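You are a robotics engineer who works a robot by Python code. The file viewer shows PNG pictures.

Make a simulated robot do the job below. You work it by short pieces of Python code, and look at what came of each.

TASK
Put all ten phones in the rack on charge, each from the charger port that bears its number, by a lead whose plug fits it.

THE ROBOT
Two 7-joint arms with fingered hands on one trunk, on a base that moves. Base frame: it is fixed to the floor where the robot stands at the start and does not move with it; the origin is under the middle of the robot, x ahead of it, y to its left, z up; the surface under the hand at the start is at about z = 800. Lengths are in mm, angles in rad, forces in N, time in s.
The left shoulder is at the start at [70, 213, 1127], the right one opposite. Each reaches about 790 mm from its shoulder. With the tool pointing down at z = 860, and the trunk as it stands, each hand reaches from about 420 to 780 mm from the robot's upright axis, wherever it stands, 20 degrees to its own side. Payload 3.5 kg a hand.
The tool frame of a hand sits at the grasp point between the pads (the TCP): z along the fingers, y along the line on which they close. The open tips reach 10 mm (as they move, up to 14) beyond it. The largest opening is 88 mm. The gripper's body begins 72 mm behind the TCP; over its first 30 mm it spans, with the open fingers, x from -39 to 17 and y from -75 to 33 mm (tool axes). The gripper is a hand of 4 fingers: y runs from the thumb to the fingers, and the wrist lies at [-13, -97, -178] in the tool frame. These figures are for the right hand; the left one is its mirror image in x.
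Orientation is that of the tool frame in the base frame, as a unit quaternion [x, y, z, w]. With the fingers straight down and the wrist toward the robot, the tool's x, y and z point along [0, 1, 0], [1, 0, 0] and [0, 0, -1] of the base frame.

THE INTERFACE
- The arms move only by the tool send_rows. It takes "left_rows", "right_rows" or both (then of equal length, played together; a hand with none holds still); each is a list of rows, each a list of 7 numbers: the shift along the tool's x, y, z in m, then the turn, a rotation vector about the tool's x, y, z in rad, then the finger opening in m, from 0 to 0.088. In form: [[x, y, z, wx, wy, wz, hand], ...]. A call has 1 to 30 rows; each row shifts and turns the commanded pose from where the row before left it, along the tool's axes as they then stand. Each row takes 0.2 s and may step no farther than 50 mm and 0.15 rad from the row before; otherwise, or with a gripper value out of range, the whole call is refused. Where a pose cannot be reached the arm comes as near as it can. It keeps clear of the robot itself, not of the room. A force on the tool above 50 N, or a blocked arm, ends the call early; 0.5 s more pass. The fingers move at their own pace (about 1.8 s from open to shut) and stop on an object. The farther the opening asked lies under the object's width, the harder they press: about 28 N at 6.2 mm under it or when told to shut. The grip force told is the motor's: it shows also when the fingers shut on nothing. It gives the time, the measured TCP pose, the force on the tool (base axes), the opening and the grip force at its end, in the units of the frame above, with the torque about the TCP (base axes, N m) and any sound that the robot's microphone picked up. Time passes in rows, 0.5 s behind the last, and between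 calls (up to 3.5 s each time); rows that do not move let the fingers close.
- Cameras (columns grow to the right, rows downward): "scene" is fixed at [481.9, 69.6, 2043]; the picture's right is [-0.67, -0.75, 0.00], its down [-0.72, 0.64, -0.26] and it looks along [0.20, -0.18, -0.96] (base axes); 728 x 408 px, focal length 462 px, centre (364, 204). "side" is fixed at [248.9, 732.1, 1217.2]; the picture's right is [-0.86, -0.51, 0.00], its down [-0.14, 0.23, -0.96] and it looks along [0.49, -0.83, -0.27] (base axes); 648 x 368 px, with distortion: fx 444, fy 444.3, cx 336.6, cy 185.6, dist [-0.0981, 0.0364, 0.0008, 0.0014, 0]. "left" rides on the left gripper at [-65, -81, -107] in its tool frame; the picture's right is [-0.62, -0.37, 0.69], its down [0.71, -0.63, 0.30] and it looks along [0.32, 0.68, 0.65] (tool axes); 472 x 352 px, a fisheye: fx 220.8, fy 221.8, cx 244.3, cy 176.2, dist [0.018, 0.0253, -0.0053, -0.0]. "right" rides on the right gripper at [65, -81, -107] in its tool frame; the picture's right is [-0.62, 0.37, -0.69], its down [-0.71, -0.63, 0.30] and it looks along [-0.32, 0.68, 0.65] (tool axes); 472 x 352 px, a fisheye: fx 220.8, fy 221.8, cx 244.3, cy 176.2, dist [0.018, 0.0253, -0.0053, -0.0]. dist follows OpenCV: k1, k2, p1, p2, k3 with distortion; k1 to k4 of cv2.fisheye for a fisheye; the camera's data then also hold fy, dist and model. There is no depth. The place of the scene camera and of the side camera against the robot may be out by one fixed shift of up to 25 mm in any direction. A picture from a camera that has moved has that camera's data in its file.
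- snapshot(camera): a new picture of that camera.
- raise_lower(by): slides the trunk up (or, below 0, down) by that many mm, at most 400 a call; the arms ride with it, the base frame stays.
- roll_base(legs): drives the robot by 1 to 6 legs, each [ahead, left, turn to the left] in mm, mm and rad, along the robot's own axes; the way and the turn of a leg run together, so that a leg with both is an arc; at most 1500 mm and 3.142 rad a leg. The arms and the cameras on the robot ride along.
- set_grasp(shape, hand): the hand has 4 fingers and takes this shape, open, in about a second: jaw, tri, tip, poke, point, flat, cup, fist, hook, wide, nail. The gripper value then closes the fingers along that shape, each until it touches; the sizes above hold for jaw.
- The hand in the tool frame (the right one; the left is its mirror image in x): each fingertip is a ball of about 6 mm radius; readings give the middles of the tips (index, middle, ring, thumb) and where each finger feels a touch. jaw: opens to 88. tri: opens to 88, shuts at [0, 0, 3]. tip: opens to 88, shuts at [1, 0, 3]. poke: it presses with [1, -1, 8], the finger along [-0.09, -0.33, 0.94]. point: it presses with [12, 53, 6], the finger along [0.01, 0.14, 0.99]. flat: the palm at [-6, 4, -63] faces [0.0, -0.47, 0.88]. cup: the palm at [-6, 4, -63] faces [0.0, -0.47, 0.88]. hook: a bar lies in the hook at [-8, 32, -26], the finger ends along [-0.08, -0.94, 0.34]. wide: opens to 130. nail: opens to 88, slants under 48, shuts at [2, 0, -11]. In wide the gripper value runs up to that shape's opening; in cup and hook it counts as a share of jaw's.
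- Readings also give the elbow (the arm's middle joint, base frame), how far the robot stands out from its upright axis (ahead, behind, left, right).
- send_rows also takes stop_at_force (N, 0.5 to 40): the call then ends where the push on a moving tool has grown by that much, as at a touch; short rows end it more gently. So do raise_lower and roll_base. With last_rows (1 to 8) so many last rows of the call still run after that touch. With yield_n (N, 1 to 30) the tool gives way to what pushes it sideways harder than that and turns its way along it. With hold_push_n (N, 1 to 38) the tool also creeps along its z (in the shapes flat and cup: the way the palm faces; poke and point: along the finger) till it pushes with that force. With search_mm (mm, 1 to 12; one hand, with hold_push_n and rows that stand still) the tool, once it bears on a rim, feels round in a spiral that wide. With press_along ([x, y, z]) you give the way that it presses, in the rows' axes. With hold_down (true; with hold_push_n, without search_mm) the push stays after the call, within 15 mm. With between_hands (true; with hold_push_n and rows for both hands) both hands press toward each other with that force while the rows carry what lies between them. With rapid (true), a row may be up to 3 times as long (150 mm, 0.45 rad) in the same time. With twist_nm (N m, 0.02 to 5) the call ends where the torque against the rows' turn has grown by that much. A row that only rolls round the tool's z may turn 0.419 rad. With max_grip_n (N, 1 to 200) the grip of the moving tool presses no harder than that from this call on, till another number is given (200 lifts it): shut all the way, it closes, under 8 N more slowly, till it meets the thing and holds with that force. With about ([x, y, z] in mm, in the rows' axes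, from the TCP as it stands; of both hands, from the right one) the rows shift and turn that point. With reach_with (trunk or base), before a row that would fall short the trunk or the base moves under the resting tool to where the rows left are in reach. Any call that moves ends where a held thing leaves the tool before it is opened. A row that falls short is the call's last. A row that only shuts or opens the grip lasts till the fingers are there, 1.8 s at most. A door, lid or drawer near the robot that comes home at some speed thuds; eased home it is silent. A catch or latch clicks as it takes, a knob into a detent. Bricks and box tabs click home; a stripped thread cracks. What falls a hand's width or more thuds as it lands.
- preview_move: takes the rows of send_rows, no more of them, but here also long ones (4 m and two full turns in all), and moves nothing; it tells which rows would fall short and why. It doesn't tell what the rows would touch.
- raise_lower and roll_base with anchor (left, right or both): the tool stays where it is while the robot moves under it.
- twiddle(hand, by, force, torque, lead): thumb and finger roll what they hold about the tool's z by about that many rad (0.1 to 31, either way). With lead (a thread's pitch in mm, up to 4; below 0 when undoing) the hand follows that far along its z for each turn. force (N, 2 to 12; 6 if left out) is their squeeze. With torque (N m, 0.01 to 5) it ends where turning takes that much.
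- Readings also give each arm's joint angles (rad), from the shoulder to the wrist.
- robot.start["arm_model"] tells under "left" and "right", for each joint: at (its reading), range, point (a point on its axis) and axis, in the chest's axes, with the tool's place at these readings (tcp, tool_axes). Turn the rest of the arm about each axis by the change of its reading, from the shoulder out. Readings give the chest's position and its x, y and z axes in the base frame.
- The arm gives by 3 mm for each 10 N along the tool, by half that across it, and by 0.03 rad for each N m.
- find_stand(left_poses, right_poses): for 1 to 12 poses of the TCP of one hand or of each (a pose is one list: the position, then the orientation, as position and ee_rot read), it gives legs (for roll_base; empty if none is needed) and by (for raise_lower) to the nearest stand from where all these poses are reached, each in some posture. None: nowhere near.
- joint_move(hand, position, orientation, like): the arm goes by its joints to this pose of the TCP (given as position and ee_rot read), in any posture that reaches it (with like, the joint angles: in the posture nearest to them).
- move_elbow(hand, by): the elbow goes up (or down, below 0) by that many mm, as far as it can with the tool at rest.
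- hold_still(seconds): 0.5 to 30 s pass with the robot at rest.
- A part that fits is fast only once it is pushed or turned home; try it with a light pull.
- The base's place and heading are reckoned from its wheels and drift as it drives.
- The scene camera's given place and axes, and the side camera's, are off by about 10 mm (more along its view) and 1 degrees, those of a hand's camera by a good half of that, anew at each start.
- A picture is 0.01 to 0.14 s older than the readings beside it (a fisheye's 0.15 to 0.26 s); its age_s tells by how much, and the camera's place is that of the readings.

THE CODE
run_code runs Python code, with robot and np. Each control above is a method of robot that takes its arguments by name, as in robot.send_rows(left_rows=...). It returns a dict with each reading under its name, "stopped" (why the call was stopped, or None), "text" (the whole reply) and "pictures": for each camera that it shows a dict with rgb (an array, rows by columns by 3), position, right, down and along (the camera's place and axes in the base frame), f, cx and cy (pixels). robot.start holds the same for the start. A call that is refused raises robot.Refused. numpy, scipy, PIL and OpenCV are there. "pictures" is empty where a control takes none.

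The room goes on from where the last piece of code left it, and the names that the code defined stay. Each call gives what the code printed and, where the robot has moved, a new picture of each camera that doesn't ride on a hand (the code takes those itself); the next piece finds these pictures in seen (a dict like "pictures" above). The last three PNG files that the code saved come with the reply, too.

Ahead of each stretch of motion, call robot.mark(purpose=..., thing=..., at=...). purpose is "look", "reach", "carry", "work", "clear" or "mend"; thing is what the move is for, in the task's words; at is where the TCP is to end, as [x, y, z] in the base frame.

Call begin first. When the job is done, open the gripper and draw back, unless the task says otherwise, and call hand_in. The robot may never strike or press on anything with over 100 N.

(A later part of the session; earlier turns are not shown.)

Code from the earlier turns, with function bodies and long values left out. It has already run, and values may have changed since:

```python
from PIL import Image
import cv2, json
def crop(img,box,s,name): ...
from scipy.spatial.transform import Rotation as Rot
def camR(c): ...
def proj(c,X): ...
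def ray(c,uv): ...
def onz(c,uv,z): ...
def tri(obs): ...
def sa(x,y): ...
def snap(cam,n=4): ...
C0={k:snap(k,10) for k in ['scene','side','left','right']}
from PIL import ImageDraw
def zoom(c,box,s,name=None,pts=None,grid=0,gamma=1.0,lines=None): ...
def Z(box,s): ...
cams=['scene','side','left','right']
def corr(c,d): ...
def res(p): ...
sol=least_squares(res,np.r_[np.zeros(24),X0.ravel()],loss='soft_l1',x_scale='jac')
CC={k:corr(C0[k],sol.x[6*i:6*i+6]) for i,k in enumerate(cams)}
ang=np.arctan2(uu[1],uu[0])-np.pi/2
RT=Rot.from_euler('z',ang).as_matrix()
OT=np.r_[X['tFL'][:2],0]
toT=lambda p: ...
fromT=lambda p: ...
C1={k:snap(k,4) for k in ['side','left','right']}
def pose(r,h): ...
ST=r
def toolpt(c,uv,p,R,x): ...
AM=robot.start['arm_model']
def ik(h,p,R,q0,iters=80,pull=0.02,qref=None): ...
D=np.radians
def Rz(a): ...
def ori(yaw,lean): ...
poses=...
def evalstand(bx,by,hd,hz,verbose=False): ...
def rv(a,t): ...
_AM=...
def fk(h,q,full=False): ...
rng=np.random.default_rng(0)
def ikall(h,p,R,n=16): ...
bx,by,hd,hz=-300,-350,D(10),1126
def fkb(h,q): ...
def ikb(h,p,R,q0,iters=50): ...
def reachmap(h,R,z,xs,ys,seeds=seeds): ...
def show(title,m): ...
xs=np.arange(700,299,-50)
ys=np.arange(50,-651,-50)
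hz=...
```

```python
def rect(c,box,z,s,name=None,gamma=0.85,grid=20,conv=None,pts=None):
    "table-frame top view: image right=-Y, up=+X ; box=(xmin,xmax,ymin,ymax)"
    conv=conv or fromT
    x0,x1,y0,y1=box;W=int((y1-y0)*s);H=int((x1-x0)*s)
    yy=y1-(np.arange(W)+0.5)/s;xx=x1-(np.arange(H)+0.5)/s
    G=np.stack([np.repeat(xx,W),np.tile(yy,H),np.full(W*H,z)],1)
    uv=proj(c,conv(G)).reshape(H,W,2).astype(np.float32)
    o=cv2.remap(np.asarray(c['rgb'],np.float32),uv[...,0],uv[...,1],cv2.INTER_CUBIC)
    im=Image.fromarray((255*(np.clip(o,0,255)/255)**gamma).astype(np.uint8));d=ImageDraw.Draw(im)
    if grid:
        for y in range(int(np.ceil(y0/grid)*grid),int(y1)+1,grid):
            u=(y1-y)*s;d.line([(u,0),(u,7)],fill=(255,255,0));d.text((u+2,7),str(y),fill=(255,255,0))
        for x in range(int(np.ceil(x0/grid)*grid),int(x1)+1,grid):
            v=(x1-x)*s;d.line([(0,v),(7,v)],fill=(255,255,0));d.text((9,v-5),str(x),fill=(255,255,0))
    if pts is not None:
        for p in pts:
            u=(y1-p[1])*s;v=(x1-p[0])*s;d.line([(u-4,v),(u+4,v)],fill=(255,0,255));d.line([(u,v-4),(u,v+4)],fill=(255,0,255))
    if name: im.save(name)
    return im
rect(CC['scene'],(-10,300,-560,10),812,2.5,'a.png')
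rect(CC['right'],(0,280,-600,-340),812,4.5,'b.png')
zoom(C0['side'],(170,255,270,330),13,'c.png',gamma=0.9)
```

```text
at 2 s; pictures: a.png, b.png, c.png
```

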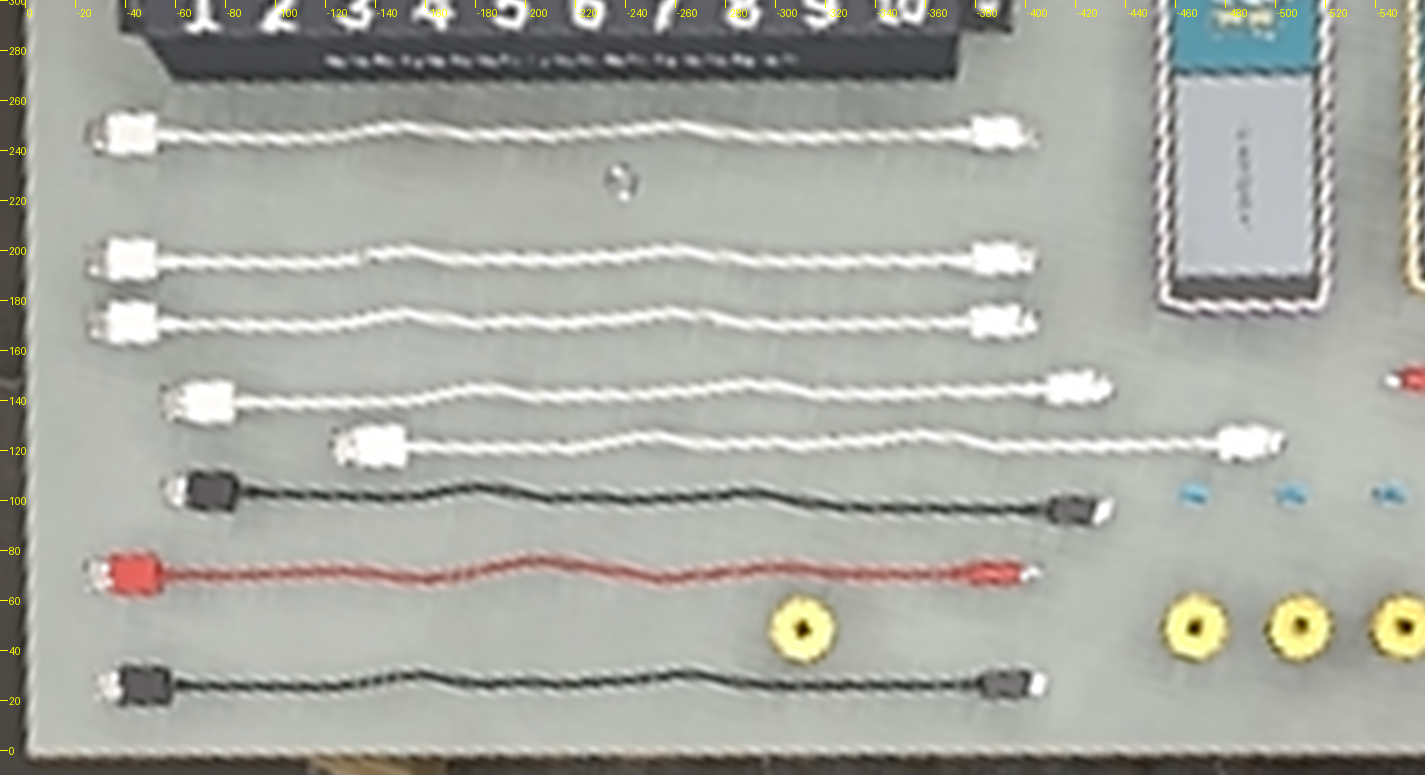

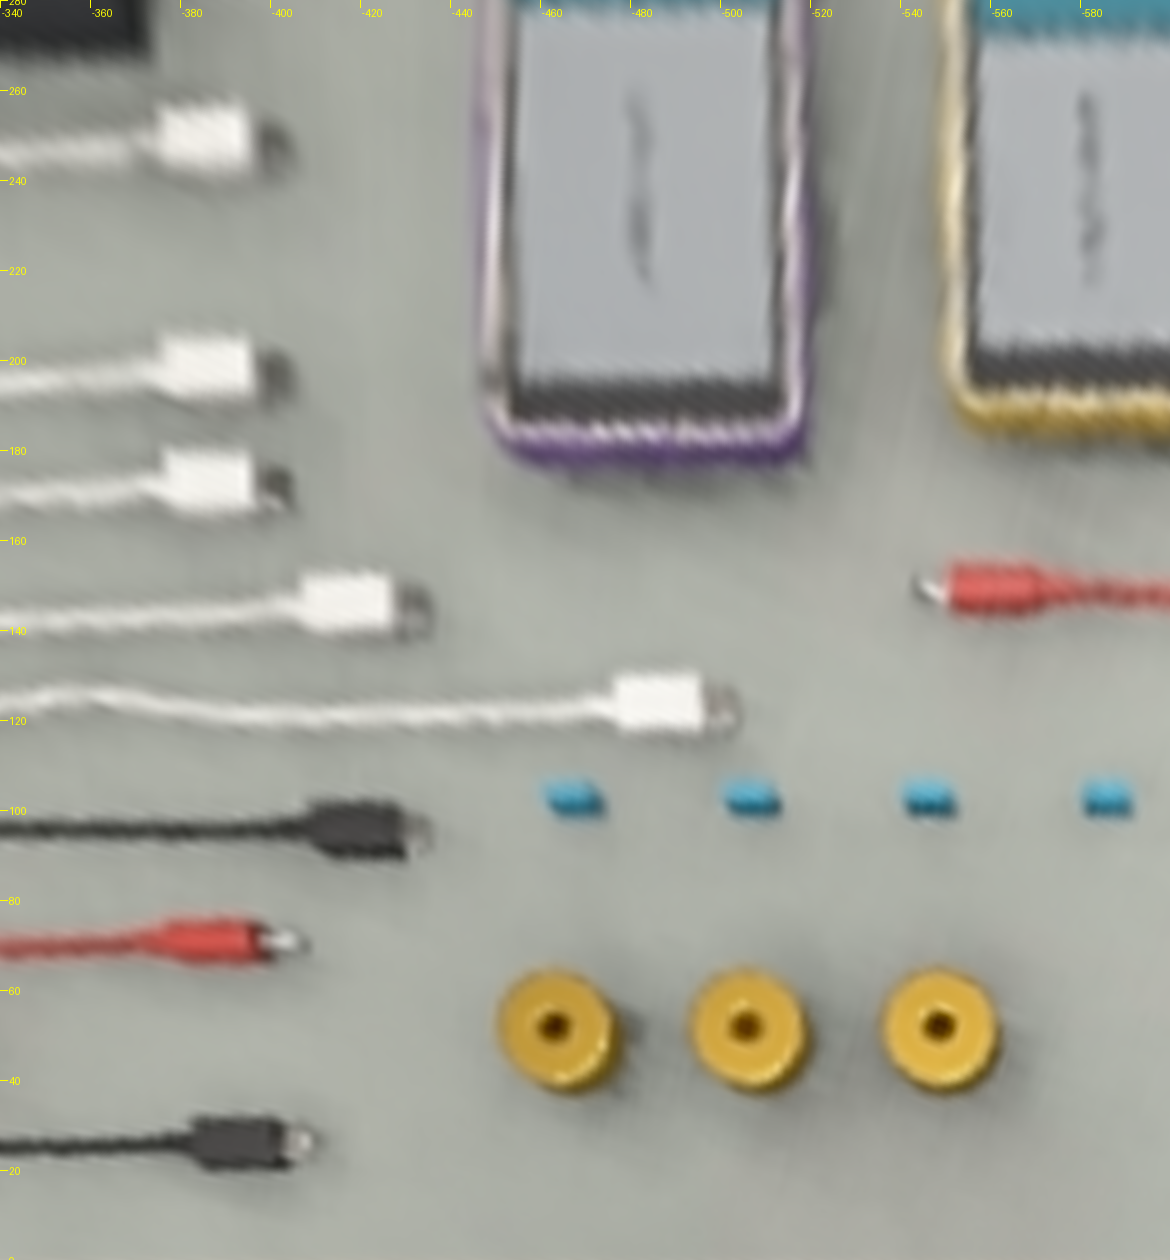

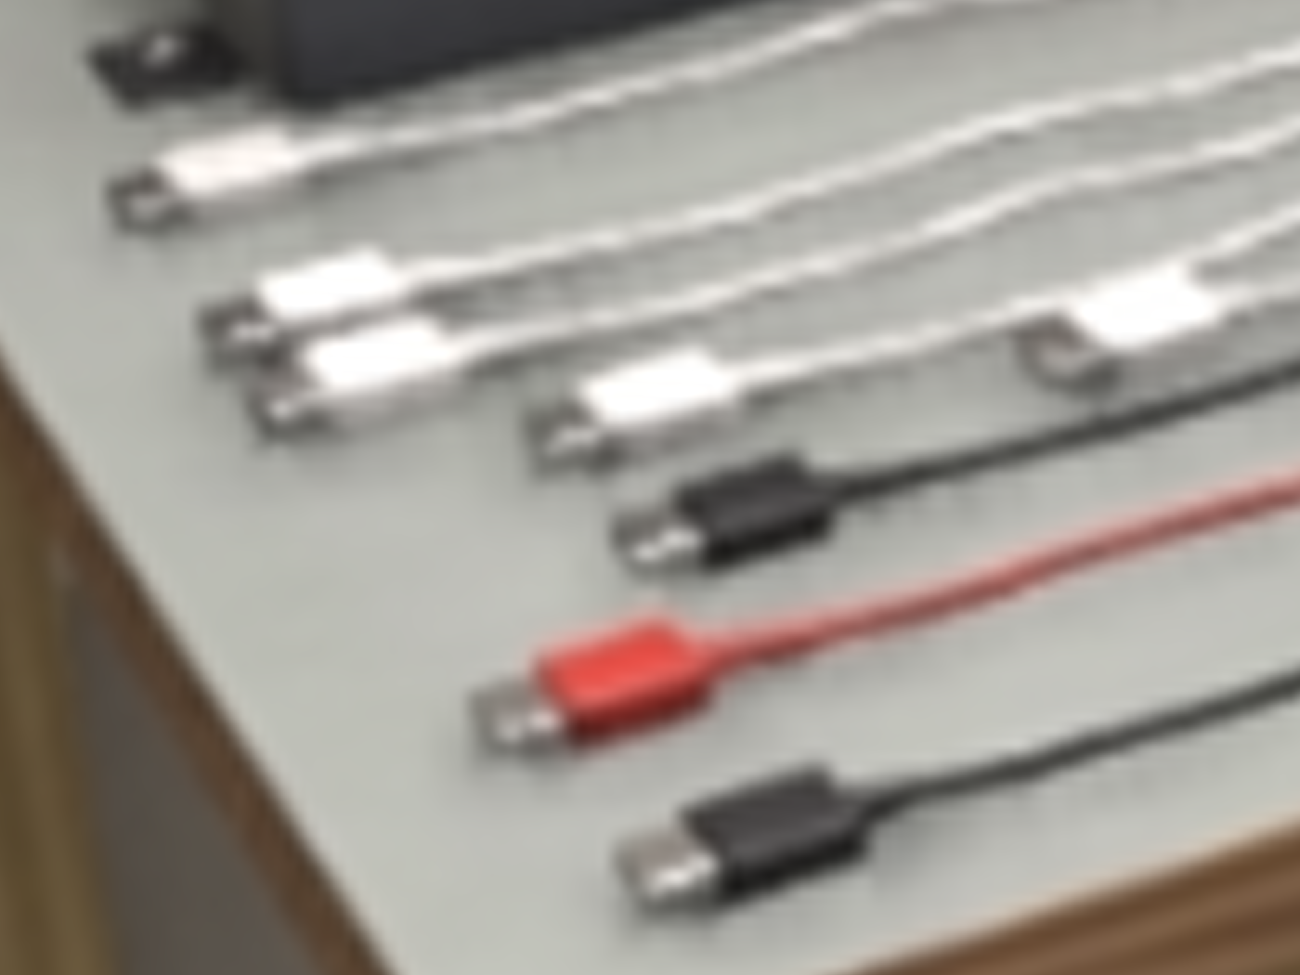

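```python
LOG=[]
def upd(r,show=True):
    global ST
    ST=r;LOG.append({k:v for k,v in r.items() if k not in('pictures','text')})
    if show: brief()
    return r
def brief(hs=('left','right')):
    r=ST
    extra=[l for l in r['text'].split('\n') if not any(l.startswith(k) for k in('left_','right_','t:','trunk travel','robot x','stands out','chest'))]
    print('t',r['t'],'stopped:',r['stopped'],extra,'base',r['robot x, y, heading'],'chest z',r['chest position'][2])
    for h in hs:
        print(' ',h,'T',toT(r[h+'_position']),'F',np.array(r[h+'_contact_force'])@RT,'w',r[h+'_width'],'g',r[h+'_grip_force'],'q',np.array(r[h+'_joint angles']),'tips',r[h+'_fingertips'][0],r[h+'_fingertips'][3])
def baseT():
    x,y,a=ST['robot x, y, heading'];p=toT([x,y,0]);return np.array([p[0],p[1],a-np.arctan2(RT[1,0],RT[0,0])])
def drive(bx,by,hd,show=True,**kw):
    b=baseT();d=Rz(-b[2])@np.array([bx-b[0],by-b[1],0]);phi=hd-b[2]
    if abs(phi)<0.004: phi=0.
    leg=Rz(-phi/2)@d/np.sinc(phi/2/np.pi)
    r=robot.roll_base(legs=[[float(leg[0]),float(leg[1]),float(phi)]],**kw);upd(r,show);print('baseT',baseT());return r
robot.mark(purpose='reach',thing='white lead for phone 3',at=fromT([140,-73,900]).tolist())
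robot.set_grasp(shape='tip',hand='left');upd(robot.set_grasp(shape='tip',hand='right'))
drive(-360,-225,0)
V1={k:snap(k,4) for k in ['left','right']};V1['st']=ST
zoom(V1['left'],(0,0,472,352),3,'b.png')
zoom(V1['right'],(0,0,472,352),3,'c.png')
```

```text
t 3.6 stopped: None [] base [2.1, -0.6, -0.002] chest z 1126.6
  left T [-182.44 -221.76 1017.3 ] F [0.36 0.17 0.2 ] w 88.1 g 0.0 q [ 2.94  0.04 -0.03  2.28  0.   -0.02 -0.05] tips [0.0, 49.4, 2.5] [-0.1, -50.6, 1.1]
  right T [  29.06 -633.74  997.2 ] F [-0.53  0.19  0.2 ] w 88.0 g 0.0 q [ 2.86  0.35  0.07  2.23  0.26  0.03 -0.24] tips [-0.4, 48.8, 1.8] [-0.4, -49.3, 2.0]
t 6.0 stopped: None [] base [289.4, 279.6, -0.462] chest z 1126.9
  left T [ 102.25  -28.41 1017.1 ] F [0.15 1.07 0.  ] w 88.1 g 0.1 q [ 2.95  0.04 -0.03  2.28  0.   -0.02 -0.05] tips [0.0, 49.4, 2.5] [-0.1, -50.6, 1.1]
  right T [ 105.66 -491.42  997.6 ] F [0.27 0.35 0.4 ] w 88.0 g 0.1 q [ 2.86  0.35  0.07  2.23  0.26  0.04 -0.24] tips [-0.4, 48.8, 1.8] [-0.4, -49.3, 2.0]
baseT [-364.58 -236.15   -0.02]
at 6 s; pictures: scene, side, b.png, c.png
```

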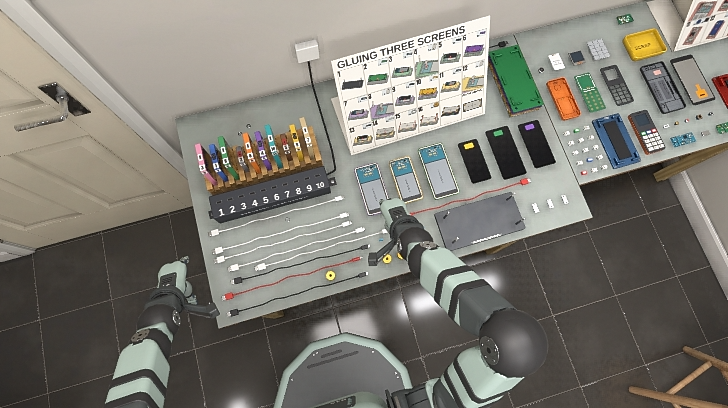

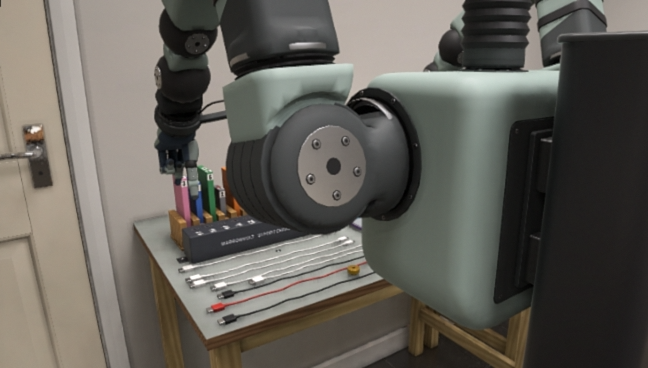

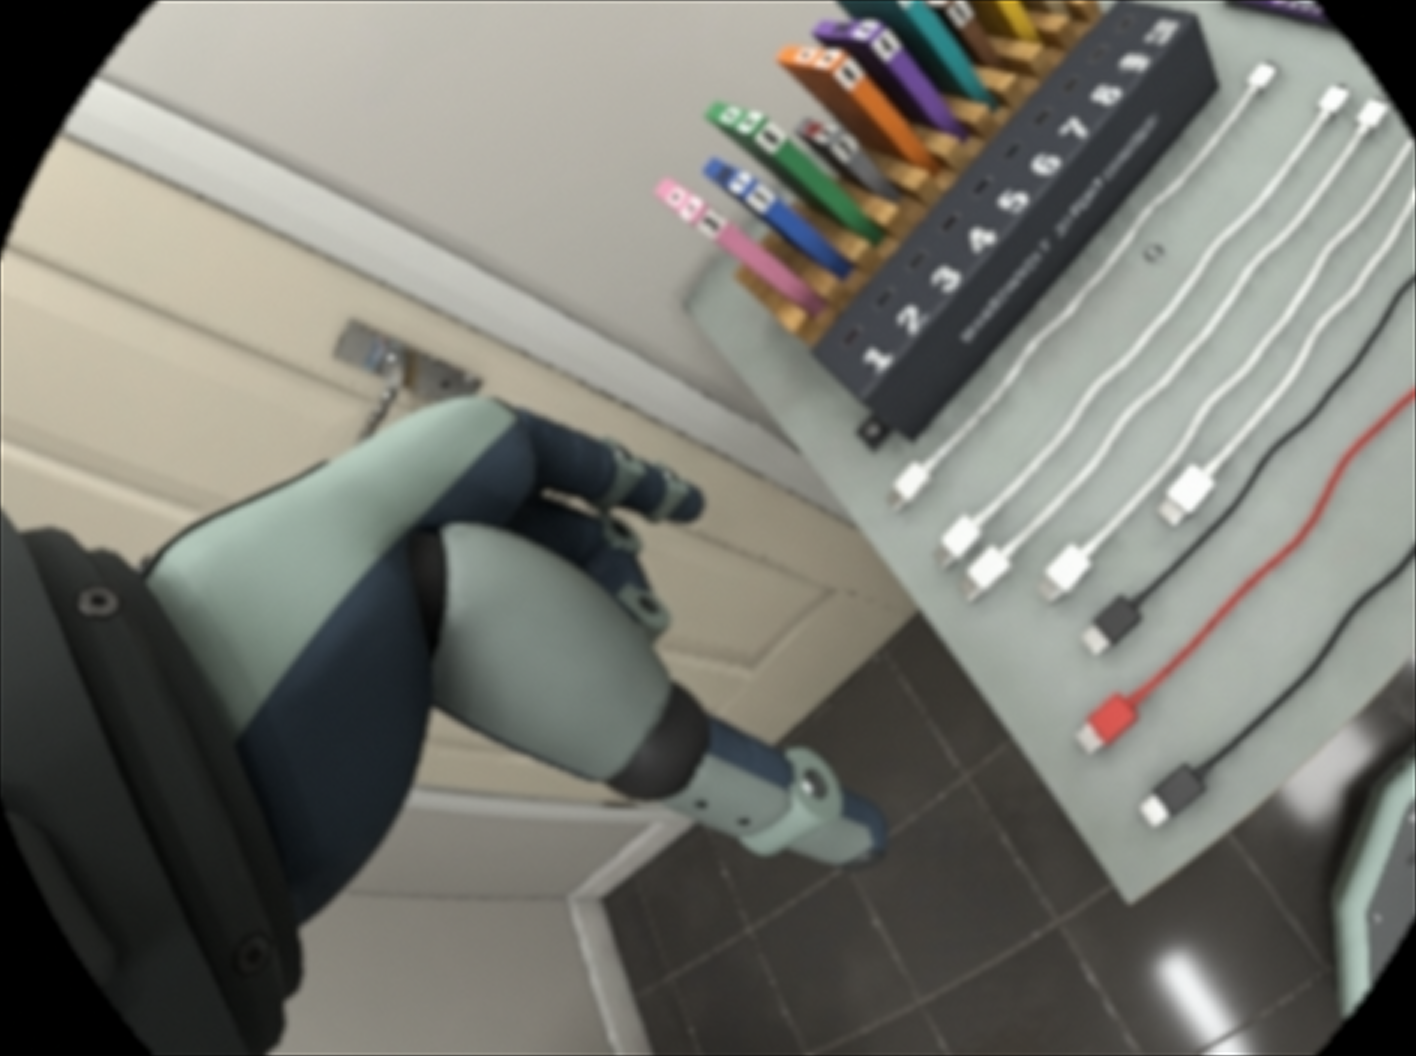

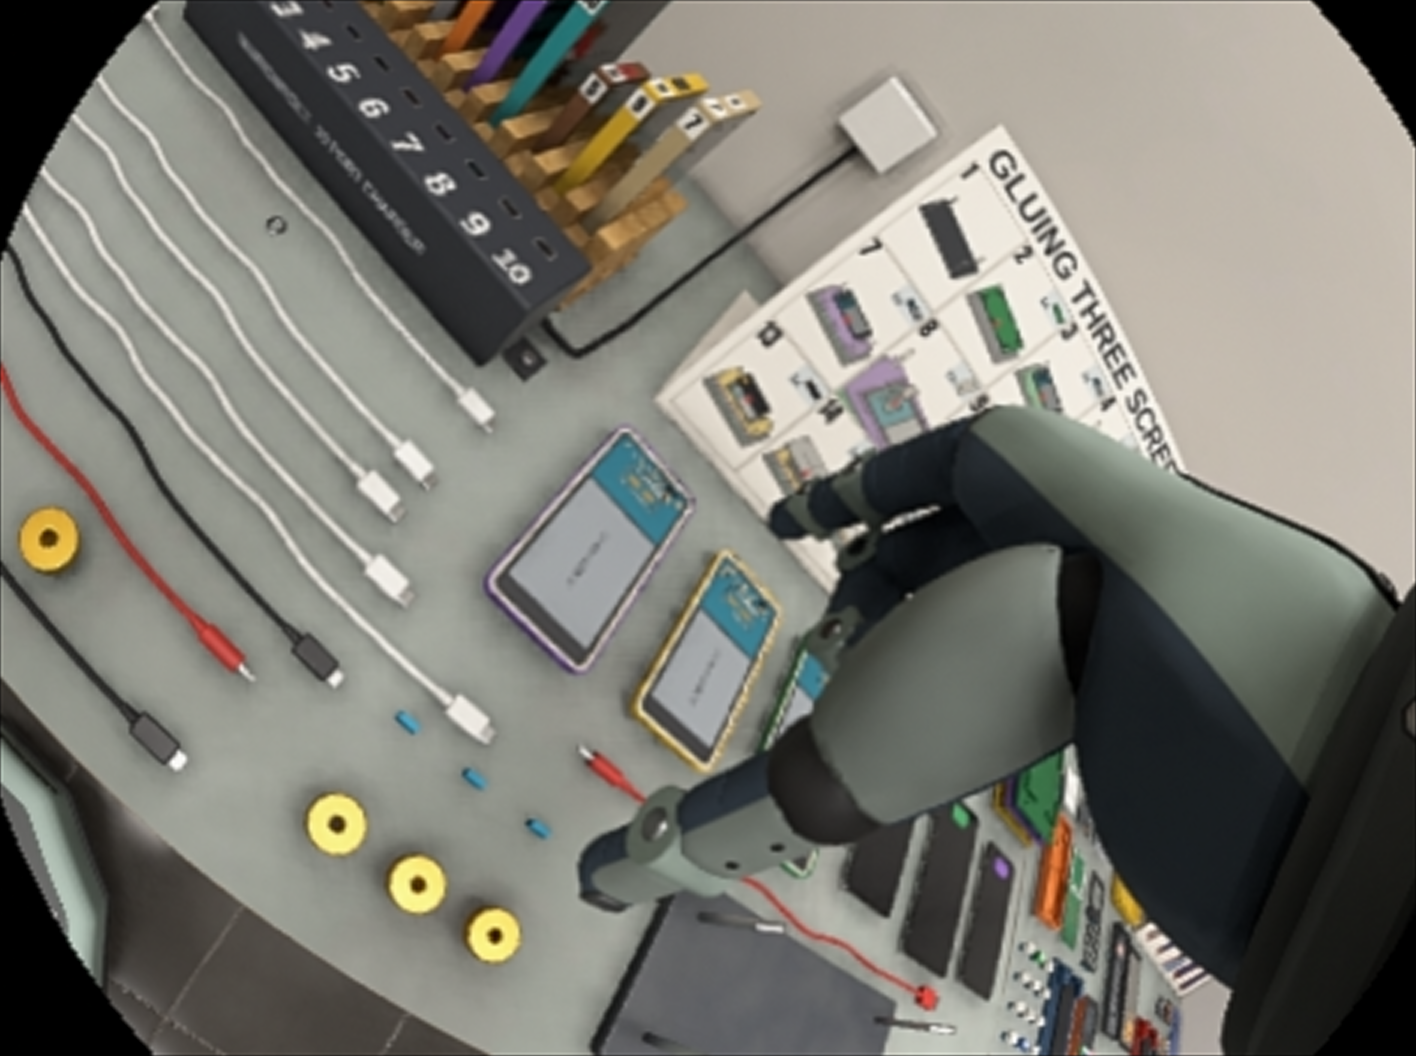

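```python
from scipy.spatial.transform import Slerp
from scipy.interpolate import PchipInterpolator
WID={'left':0.088,'right':0.088}
def poseT(h,r=None):
    p,R=pose(r or ST,h);return toT(p),RT.T@R
def mkpath(start,wps,vmax,wmax):
    ps=np.array([start[0]]+[np.asarray(w[0],float) for w in wps]);Rs=Rot.from_matrix(np.array([start[1]]+[w[1] for w in wps]))
    ws=[start[2]]
    for w in wps: ws.append(ws[-1] if len(w)<3 or w[2] is None else w[2])
    c=np.maximum(np.maximum(np.linalg.norm(np.diff(ps,axis=0),axis=1)/vmax,(Rs[:-1].inv()*Rs[1:]).magnitude()/wmax),0.05)
    return ps,Rs,np.array(ws),c
def plan(left=None,right=None,vmax=32,wmax=0.11,nmin=2,ease=True,still=0,start=None):
    H={h:w for h,w in(('left',left),('right',right)) if w is not None}
    Pth={h:mkpath((start[h] if start else (*poseT(h),WID[h])),w,vmax,wmax) for h,w in H.items()}
    if len(Pth)==2 and len(Pth['left'][3])==len(Pth['right'][3]):
        c=np.maximum(Pth['left'][3],Pth['right'][3]);Pth={h:(*v[:3],c) for h,v in Pth.items()}
    tot=max(v[3].sum() for v in Pth.values());n=max(nmin,int(np.ceil(tot+(1.5 if ease else 0))))
    while True:
        sp=np.ones(n)
        if ease and n>=4: sp[0]=sp[-1]=0.4;sp[1]=sp[-2]=0.8
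        s=np.r_[0,np.cumsum(sp)]/sp.sum();rows={};ok=True;trj={}
        for h,(ps,Rs,ws,c) in Pth.items():
            k=np.r_[0,np.cumsum(c)]/c.sum();k[-1]=1;s[-1]=1
            p=PchipInterpolator(k,ps)(s) if len(k)>2 else ps[0]+s[:,None]*(ps[1]-ps[0])
            R=Slerp(k,Rs)(s);w=np.interp(s,k,ws);rr=[]
            for i in range(n):
                d=R[i].inv().apply(p[i+1]-p[i])/1000;o=(R[i].inv()*R[i+1]).as_rotvec()
                if np.linalg.norm(d)>0.049 or np.linalg.norm(o)>0.148: ok=False
                rr.append([*map(float,d),*map(float,o),float(w[i+1])])
            rr+=[[0,0,0,0,0,0,float(w[-1])]]*still
            rows[h+'_rows']=rr;trj[h]=(p,R)
        if ok: return rows,trj
        n+=1
def send(rows,show=True,**kw):
    n=len(next(iter(rows.values())))
    for i in range(0,n,30):
        r=robot.send_rows(**{k:v[i:i+30] for k,v in rows.items()},**kw)
        for k,v in rows.items(): WID[k[:-5]]=v[min(i+29,n-1)][6]
        upd(r,False)
        if r['stopped']: break
    if show: brief([k[:-5] for k in rows])
    return r
def go(left=None,right=None,vmax=32,wmax=0.11,nmin=2,ease=True,still=0,show=True,**kw):
    rows,_=plan(left,right,vmax,wmax,nmin,ease,still);return send(rows,show,**kw)
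def prev(left=None,right=None,**kw):
    rows,_=plan(left,right,**kw);r=robot.preview_move(**{k:v[:30] for k,v in rows.items()});print(len(next(iter(rows.values()))),r['text']);return r
TA=D(33);TW=D(40)
prev(left=[((135,-70,900),ori(0,D(8)),0.024),((140,-73,835),ori(0,TA)),((140,-73,812),ori(0,TA))],right=[((135,-440,895),ori(0,D(-10)),0.018),((144,-417,835),ori(0,-TW)),((144,-417,812),ori(0,-TW))])
robot.mark(purpose='reach',thing='white lead for phone 3',at=fromT([140,-73,812]).tolist())
go(left=[((135,-65,900),ori(0,D(8)),0.024)],right=[((135,-435,895),ori(0,D(-10)),0.018)],still=3)
V2={k:snap(k,4) for k in ['left','right']};V2['st']=ST
zoom(V2['left'],(0,0,472,352),3,'b.png')
zoom(V2['right'],(0,0,472,352),3,'c.png')
print(ST['left_fingertips'],ST['right_fingertips'])
```

```text
11 left hand would fall short: row 9, 10 (row 9: the arm would meet the robot's body; short by 4.0 mm and 0.017 rad; another posture of the arm reaches the last pose; with reach_with the robot looks for a place from which the rows are in reach)
right hand would fall short: row 10 (row 10: the arm would meet the other arm; short by 10.0 mm and 0.035 rad; another posture of the arm reaches the last pose; with reach_with the robot looks for a place from which the rows are in reach)
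left fingertips at the last pose, as now bent (base frame): [[858.0, 189.0, 811.0], [804.0, 198.0, 850.0], [804.0, 205.0, 863.0], [768.0, 232.0, 812.0]]
right fingertips at the last pose, as now bent (base frame): [[712.0, -125.0, 811.0], [674.0, -84.0, 847.0], [669.0, -88.0, 861.0], [623.0, -81.0, 811.0]]
t 8.9 stopped: None ["left joints allow a turn about the tool's z of: [3.84, -0.175]", "right joints allow a turn about the tool's z of: [1.745, -3.84]"] base [288.9, 279.3, -0.462] chest z 1127.8
  left T [134.59 -66.94 900.4 ] F [ 0.02  0.89 -0.8 ] w 22.6 g 0.1 q [ 2.51 -0.18  0.12  2.15  0.19  0.27  0.19] tips [-0.3, 17.8, 4.6] [-0.2, -19.2, 3.1]
  right T [ 132.21 -437.43  894.  ] F [-1.13 -0.43  0.7 ] w 15.1 g 0.0 q [2.44 0.04 0.25 2.13 0.39 0.31 0.02] tips [0.5, 13.3, 4.3] [-0.1, -16.2, 3.2]
[[-0.3, 17.8, 4.6], [7.3, -3.6, -39.9], [21.2, -6.3, -46.9], [-0.2, -19.2, 3.1]] [[0.5, 13.3, 4.3], [-7.1, -3.0, -39.6], [-20.9, -6.8, -46.3], [-0.1, -16.2, 3.2]]
at 9 s; pictures: scene, side, b.png, c.png
```

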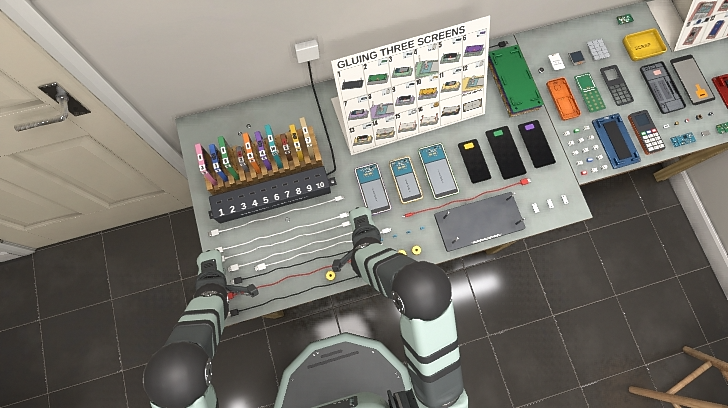

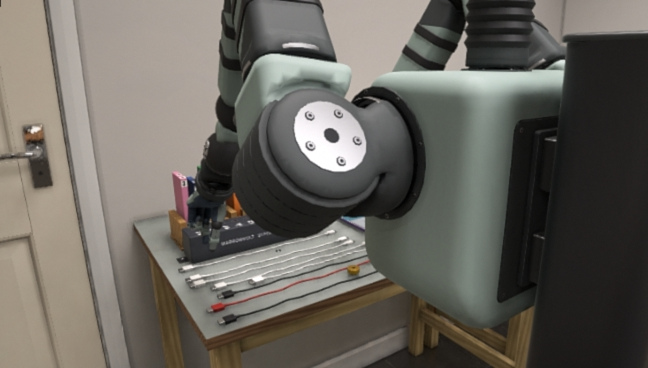

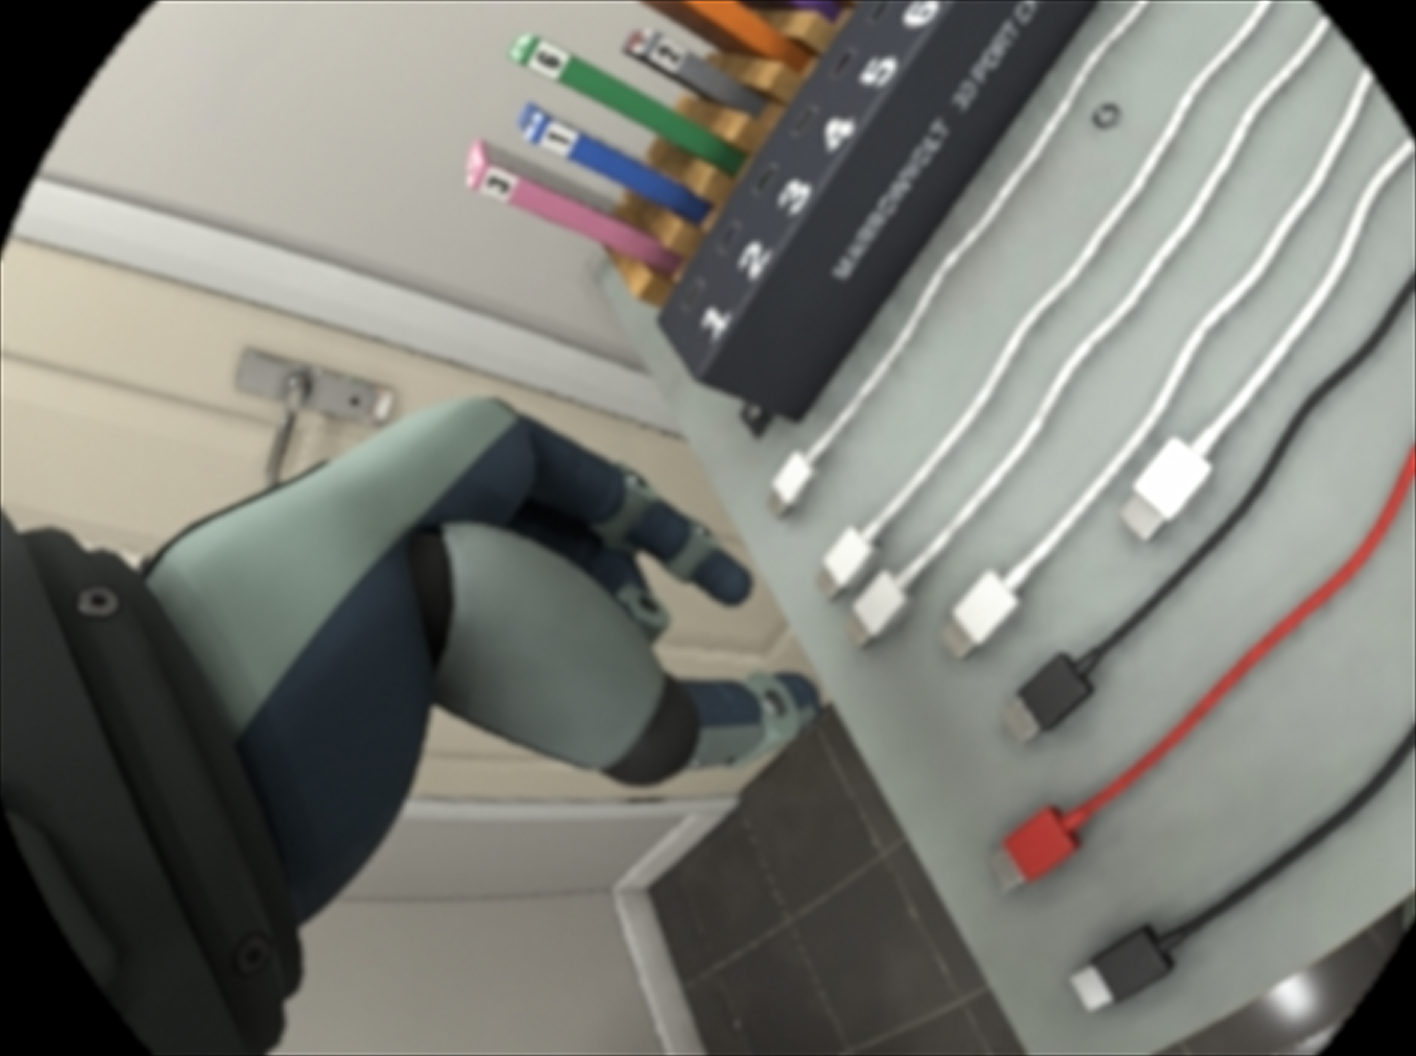

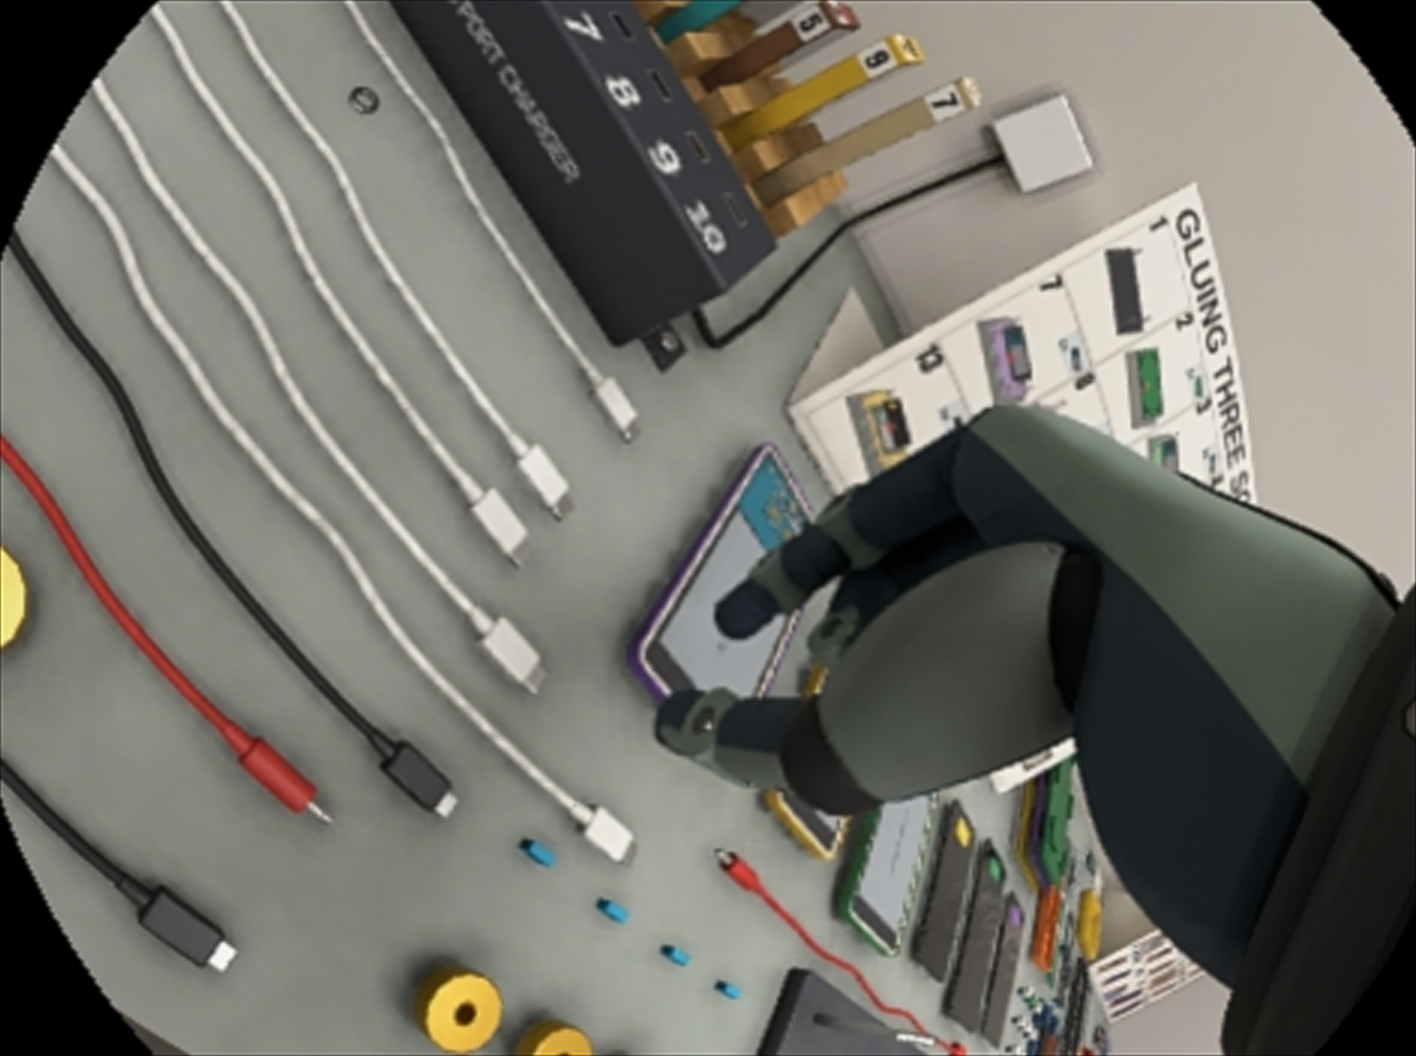

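```python
# views: pictures expressed in the table frame, with hand-eye and stand corrections
ANG0=ang;OT0=OT.copy()
STANDS=[np.array([OT[0],OT[1],ang]),np.array([OT[0],OT[1],ang])]
HE={}
for i,k in enumerate(cams):
    d=sol.x[6*i:6*i+6];Rc=camR(C0[k]);HE[k]=np.r_[Rc.T@d[:3],Rc.T@d[3:]]
def orth(M):
    U,_,Vt=np.linalg.svd(M);return U@Vt
def camT(c,cam,stand,he=None,dv=None):
    he=HE[cam] if he is None else he
    R0=orth(camR(c));p=c['position']+R0@he[:3];R=R0@Rot.from_rotvec(he[3:]).as_matrix()
    if dv is not None: p=p+dv[:3];R=Rot.from_rotvec(dv[3:]).as_matrix()@R
    A=Rz(stand[2]);p=(p-[stand[0],stand[1],0])@A;R=A.T@R
    o=dict(c);o['position']=p;o['right'],o['down'],o['along']=R.T;return o
VIEWS=[dict(cam=k,c=C0[k],s=0,dv=np.zeros(6)) for k in cams]+[dict(cam=k,c=V[k],s=1,dv=np.zeros(6),st=V['st']) for V in(V1,V2) for k in('left','right')]
def vT(v): return camT(v['c'],v['cam'],STANDS[v['s']],dv=v['dv'])
ident=lambda p:p
ims=[rect(vT(VIEWS[i]),(260,340,-385,-45),866.5,4,conv=ident,gamma=0.6) for i in(0,4,5,6,7)]
def stack(ims,name,horiz=False):
    W=sum(i.width for i in ims) if horiz else max(i.width for i in ims);H=max(i.height for i in ims) if horiz else sum(i.height for i in ims)
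    o=Image.new('RGB',(W,H));x=0
    for i in ims: o.paste(i,(x,0) if horiz else (0,x));x+=i.width if horiz else i.height
    if name:o.save(name)
    return o
stack(ims,'a.png')
for v in VIEWS[4:]:
    p,R=pose(v['st'],v['cam']);print(v['cam'],(v['c']['position']-p)@R,np.round(R.T@camR(v['c']),4).T.tolist())
```

```text
left [ -63.88  -82.16 -106.03] [[-0.6215, -0.369, 0.6911], [0.7138, -0.6302, 0.3055], [0.3228, 0.6832, 0.655]]
right [  65.1   -80.87 -104.85] [[-0.6194, 0.3676, -0.6936], [-0.7146, -0.6301, 0.3041], [-0.3253, 0.684, 0.653]]
left [ -64.56  -83.88 -107.55] [[-0.6193, -0.3665, 0.6942], [0.7138, -0.6311, 0.3037], [0.3269, 0.6837, 0.6526]]
right [  66.56  -80.51 -106.69] [[-0.6196, 0.3694, -0.6926], [-0.7144, -0.6309, 0.3026], [-0.325, 0.6823, 0.6549]]
at 9 s; pictures: a.png
```

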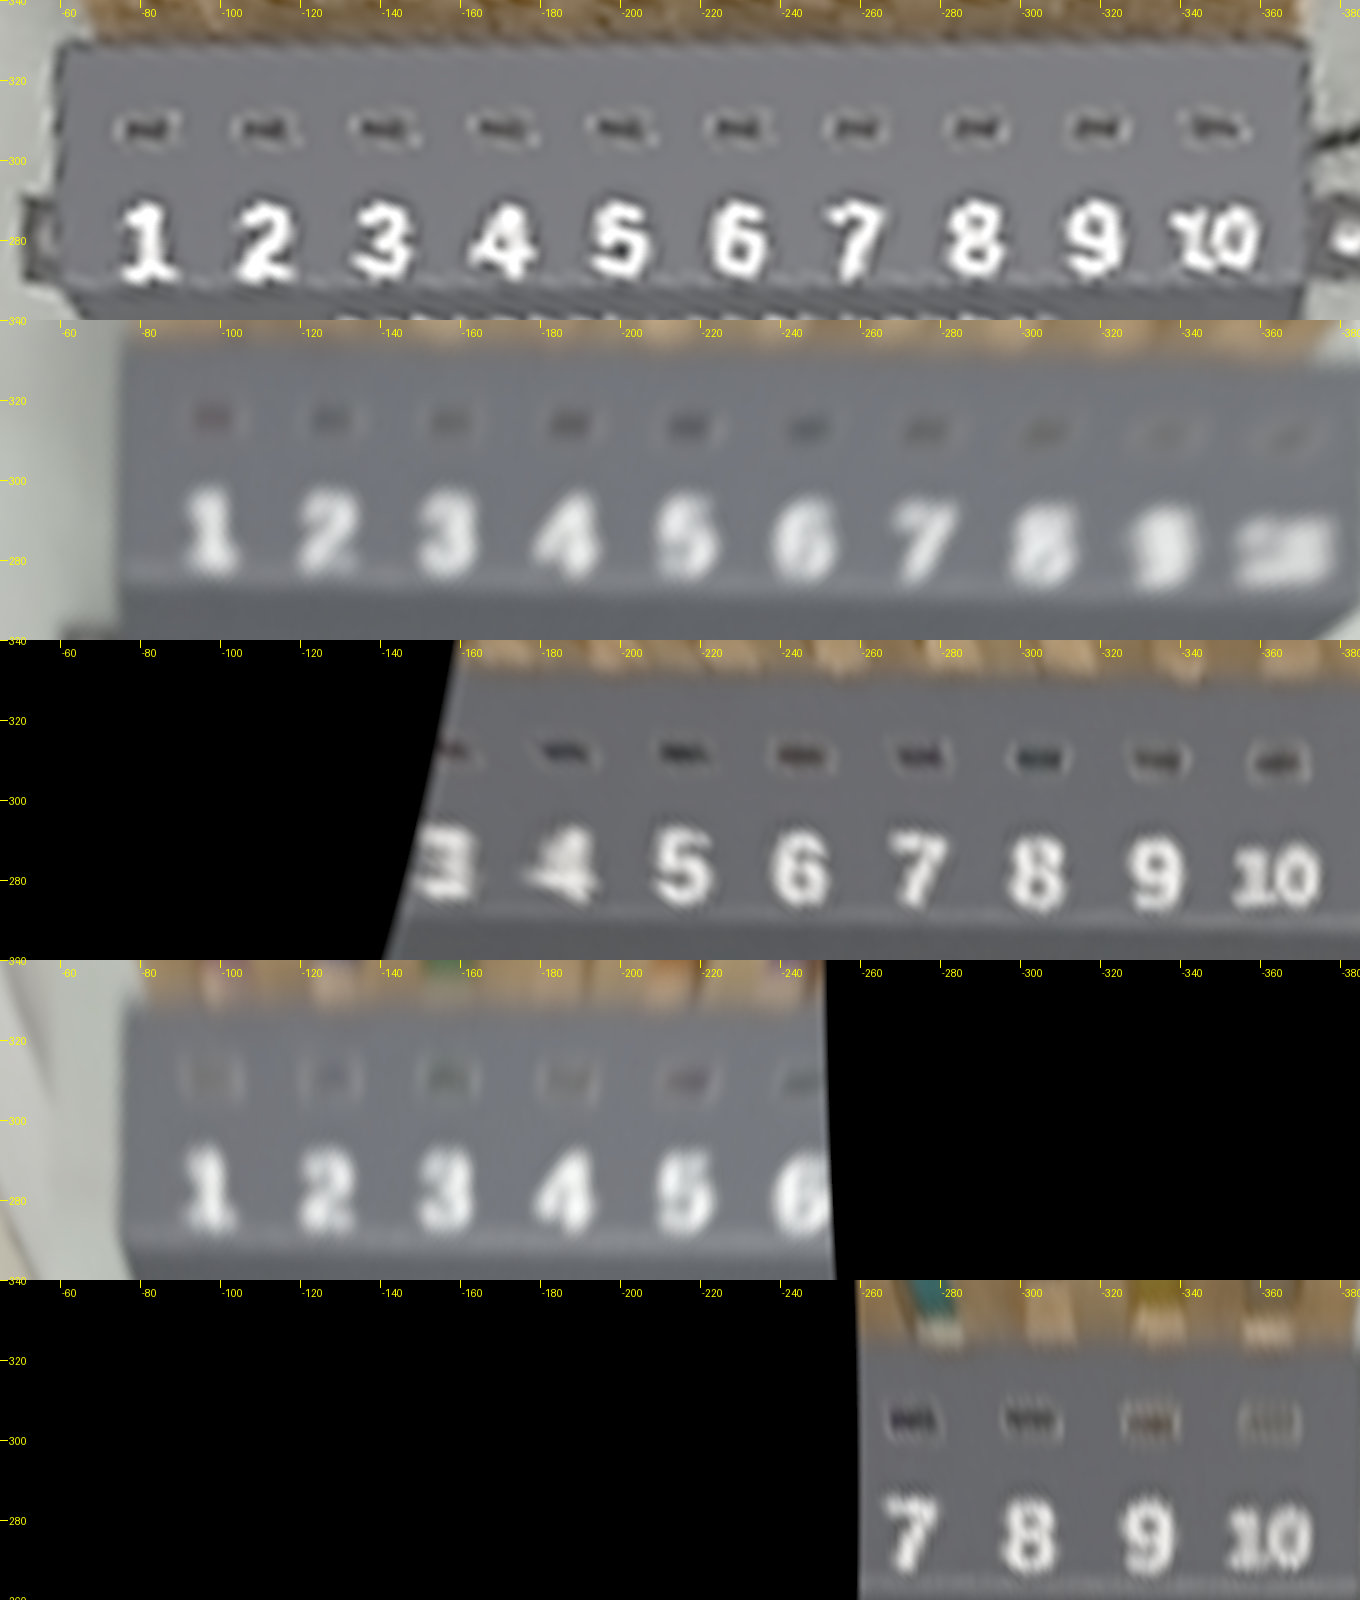

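```python
MNT={'left':(np.array([-65.,-81,-107]),orth(np.array([[-0.62,-0.368,0.693],[0.714,-0.6306,0.304],[0.325,0.683,0.654]]).T)),'right':(np.array([65.,-81,-107]),orth(np.array([[-0.62,0.368,-0.693],[-0.714,-0.6306,0.304],[-0.325,0.683,0.654]]).T))}
def toolfromcam(c,h):
    R=orth(camR(c))@MNT[h][1].T;return c['position']-R@MNT[h][0],R
def fkpose(r,h):
    p,R=fk(h,r[h+'_joint angles']);A=orth(np.array(r['chest axes']).T);return A@p+r['chest position'],A@R
for h in('left','right'):
    for c,r in((C0[h],robot.start),(C1[h],LOG[0]),(V1[h],V1['st']),(V2[h],V2['st'])):
        p,R=toolfromcam(c,h);p2,R2=pose(r,h);p3,R3=fkpose(r,h)
        print(h,'cam',toT(p),'read',toT(p2),'fk',toT(p3),'rot cam-read',Rot.from_matrix(R@R2.T).as_rotvec()*1000,'fk-cam',Rot.from_matrix(R3@R.T).as_rotvec()*1000)
for k in range(3):
    c=robot.snapshot(camera='right')['pictures']['right'];print(c['position'],c['along']*1000)
print(ST['text'])
```

```text
left cam [-183.54 -221.33 1017.17] read [-182.66 -221.53 1017.4 ] fk [-185.47 -223.13 1018.68] rot cam-read [ 1.46 -0.99 -0.57] fk-cam [-1.   -2.12  1.45]
left cam [-183.43 -221.58 1017.11] read [-182.44 -221.76 1017.3 ] fk [-185.31 -223.91 1017.94] rot cam-read [ 1.79 -0.01 -0.59] fk-cam [-0.37 -1.18 -0.09]
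left cam [ 101.11  -27.61 1015.94] read [ 102.25  -28.41 1017.1 ] fk [  99.68  -26.66 1017.31] rot cam-read [-2.05  1.53 -0.9 ] fk-cam [ 0.91 -2.23  0.49]
left cam [131.77 -66.36 901.24] read [134.59 -66.94 900.4 ] fk [131.65 -66.44 902.48] rot cam-read [ 0.79 -1.9   0.92] fk-cam [-2.44 -0.97 -0.49]
right cam [  28.48 -633.31  996.6 ] read [  28.96 -634.23  996.9 ] fk [  25.74 -635.64  997.53] rot cam-read [-0.51  0.43 -1.3 ] fk-cam [ 0.31 -2.2   1.45]
right cam [  28.61 -632.89  996.9 ] read [  29.06 -633.74  997.2 ] fk [  25.64 -634.85  998.04] rot cam-read [-0.21  1.37 -1.41] fk-cam [-0.11 -1.82  2.98]
right cam [ 105.92 -491.38  995.58] read [ 105.66 -491.42  997.6 ] fk [ 103.37 -490.7   998.19] rot cam-read [-1.13 -0.59  0.36] fk-cam [-2.26 -2.67 -1.38]
right cam [ 132.56 -435.98  893.34] read [ 132.21 -437.43  894.  ] fk [ 130.56 -435.55  895.53] rot cam-read [0.33 1.64 0.13] fk-cam [-3.06 -0.44  0.05]
[614.2  -5.6 987.6] [ 432.4 -683.9 -587.6]
[614.2  -5.6 987.6] [ 432.4 -683.9 -587.6]
[614.2  -5.6 987.6] [ 432.4 -683.9 -587.6]
t: 8.9
left_position: [812.8, 217.5, 900.4]
left_ee_rot: [0.844, 0.532, 0.057, -0.036]
left_contact_force: [0.4, 0.8, -0.8]
left_mean force: [-0.39, -0.16, -0.01]
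left_wrist_torque: [0.01, 0.0, 0.04]
left_width: 22.6
left_grip_force: 0.1
left_shape: tip
left_fingertips: [[-0.3, 17.8, 4.6], [7.3, -3.6, -39.9], [21.2, -6.3, -46.9], [-0.2, -19.2, 3.1]]
left_joint angles: [2.51, -0.178, 0.119, 2.152, 0.188, 0.269, 0.192]
left_elbow: [594.5, 302.6, 1345.2]
right_position: [651.2, -115.9, 894.0]
right_ee_rot: [0.843, 0.531, -0.07, 0.047]
right_contact_force: [-1.2, 0.1, 0.7]
right_mean force: [0.04, 0.09, 0.18]
right_wrist_torque: [0.02, 0.01, -0.03]
right_width: 15.1
right_grip_force: 0.0
right_shape: tip
right_fingertips: [[0.5, 13.3, 4.3], [-7.1, -3.0, -39.6], [-20.9, -6.8, -46.3], [-0.1, -16.2, 3.2]]
right_joint angles: [2.443, 0.037, 0.246, 2.126, 0.393, 0.311, 0.024]
right_elbow: [445.5, -38.0, 1337.6]
left joints allow a turn about the tool's z of: [3.84, -0.175]
right joints allow a turn about the tool's z of: [1.745, -3.84]
trunk travel left (down, up): [-690.0, 150.0]
robot x, y, heading: [288.9, 279.3, -0.462]
stands out: [536.0, 265.0, 274.0, 274.0]
chest position: [294.8, 279.1, 1127.8]
chest axes: [[0.8936, -0.4488, -0.0032], [0.4488, 0.8936, 0.0002], [0.0027, -0.0016, 1.0]]
at 9 s; pictures: none, as the robot has not moved
```

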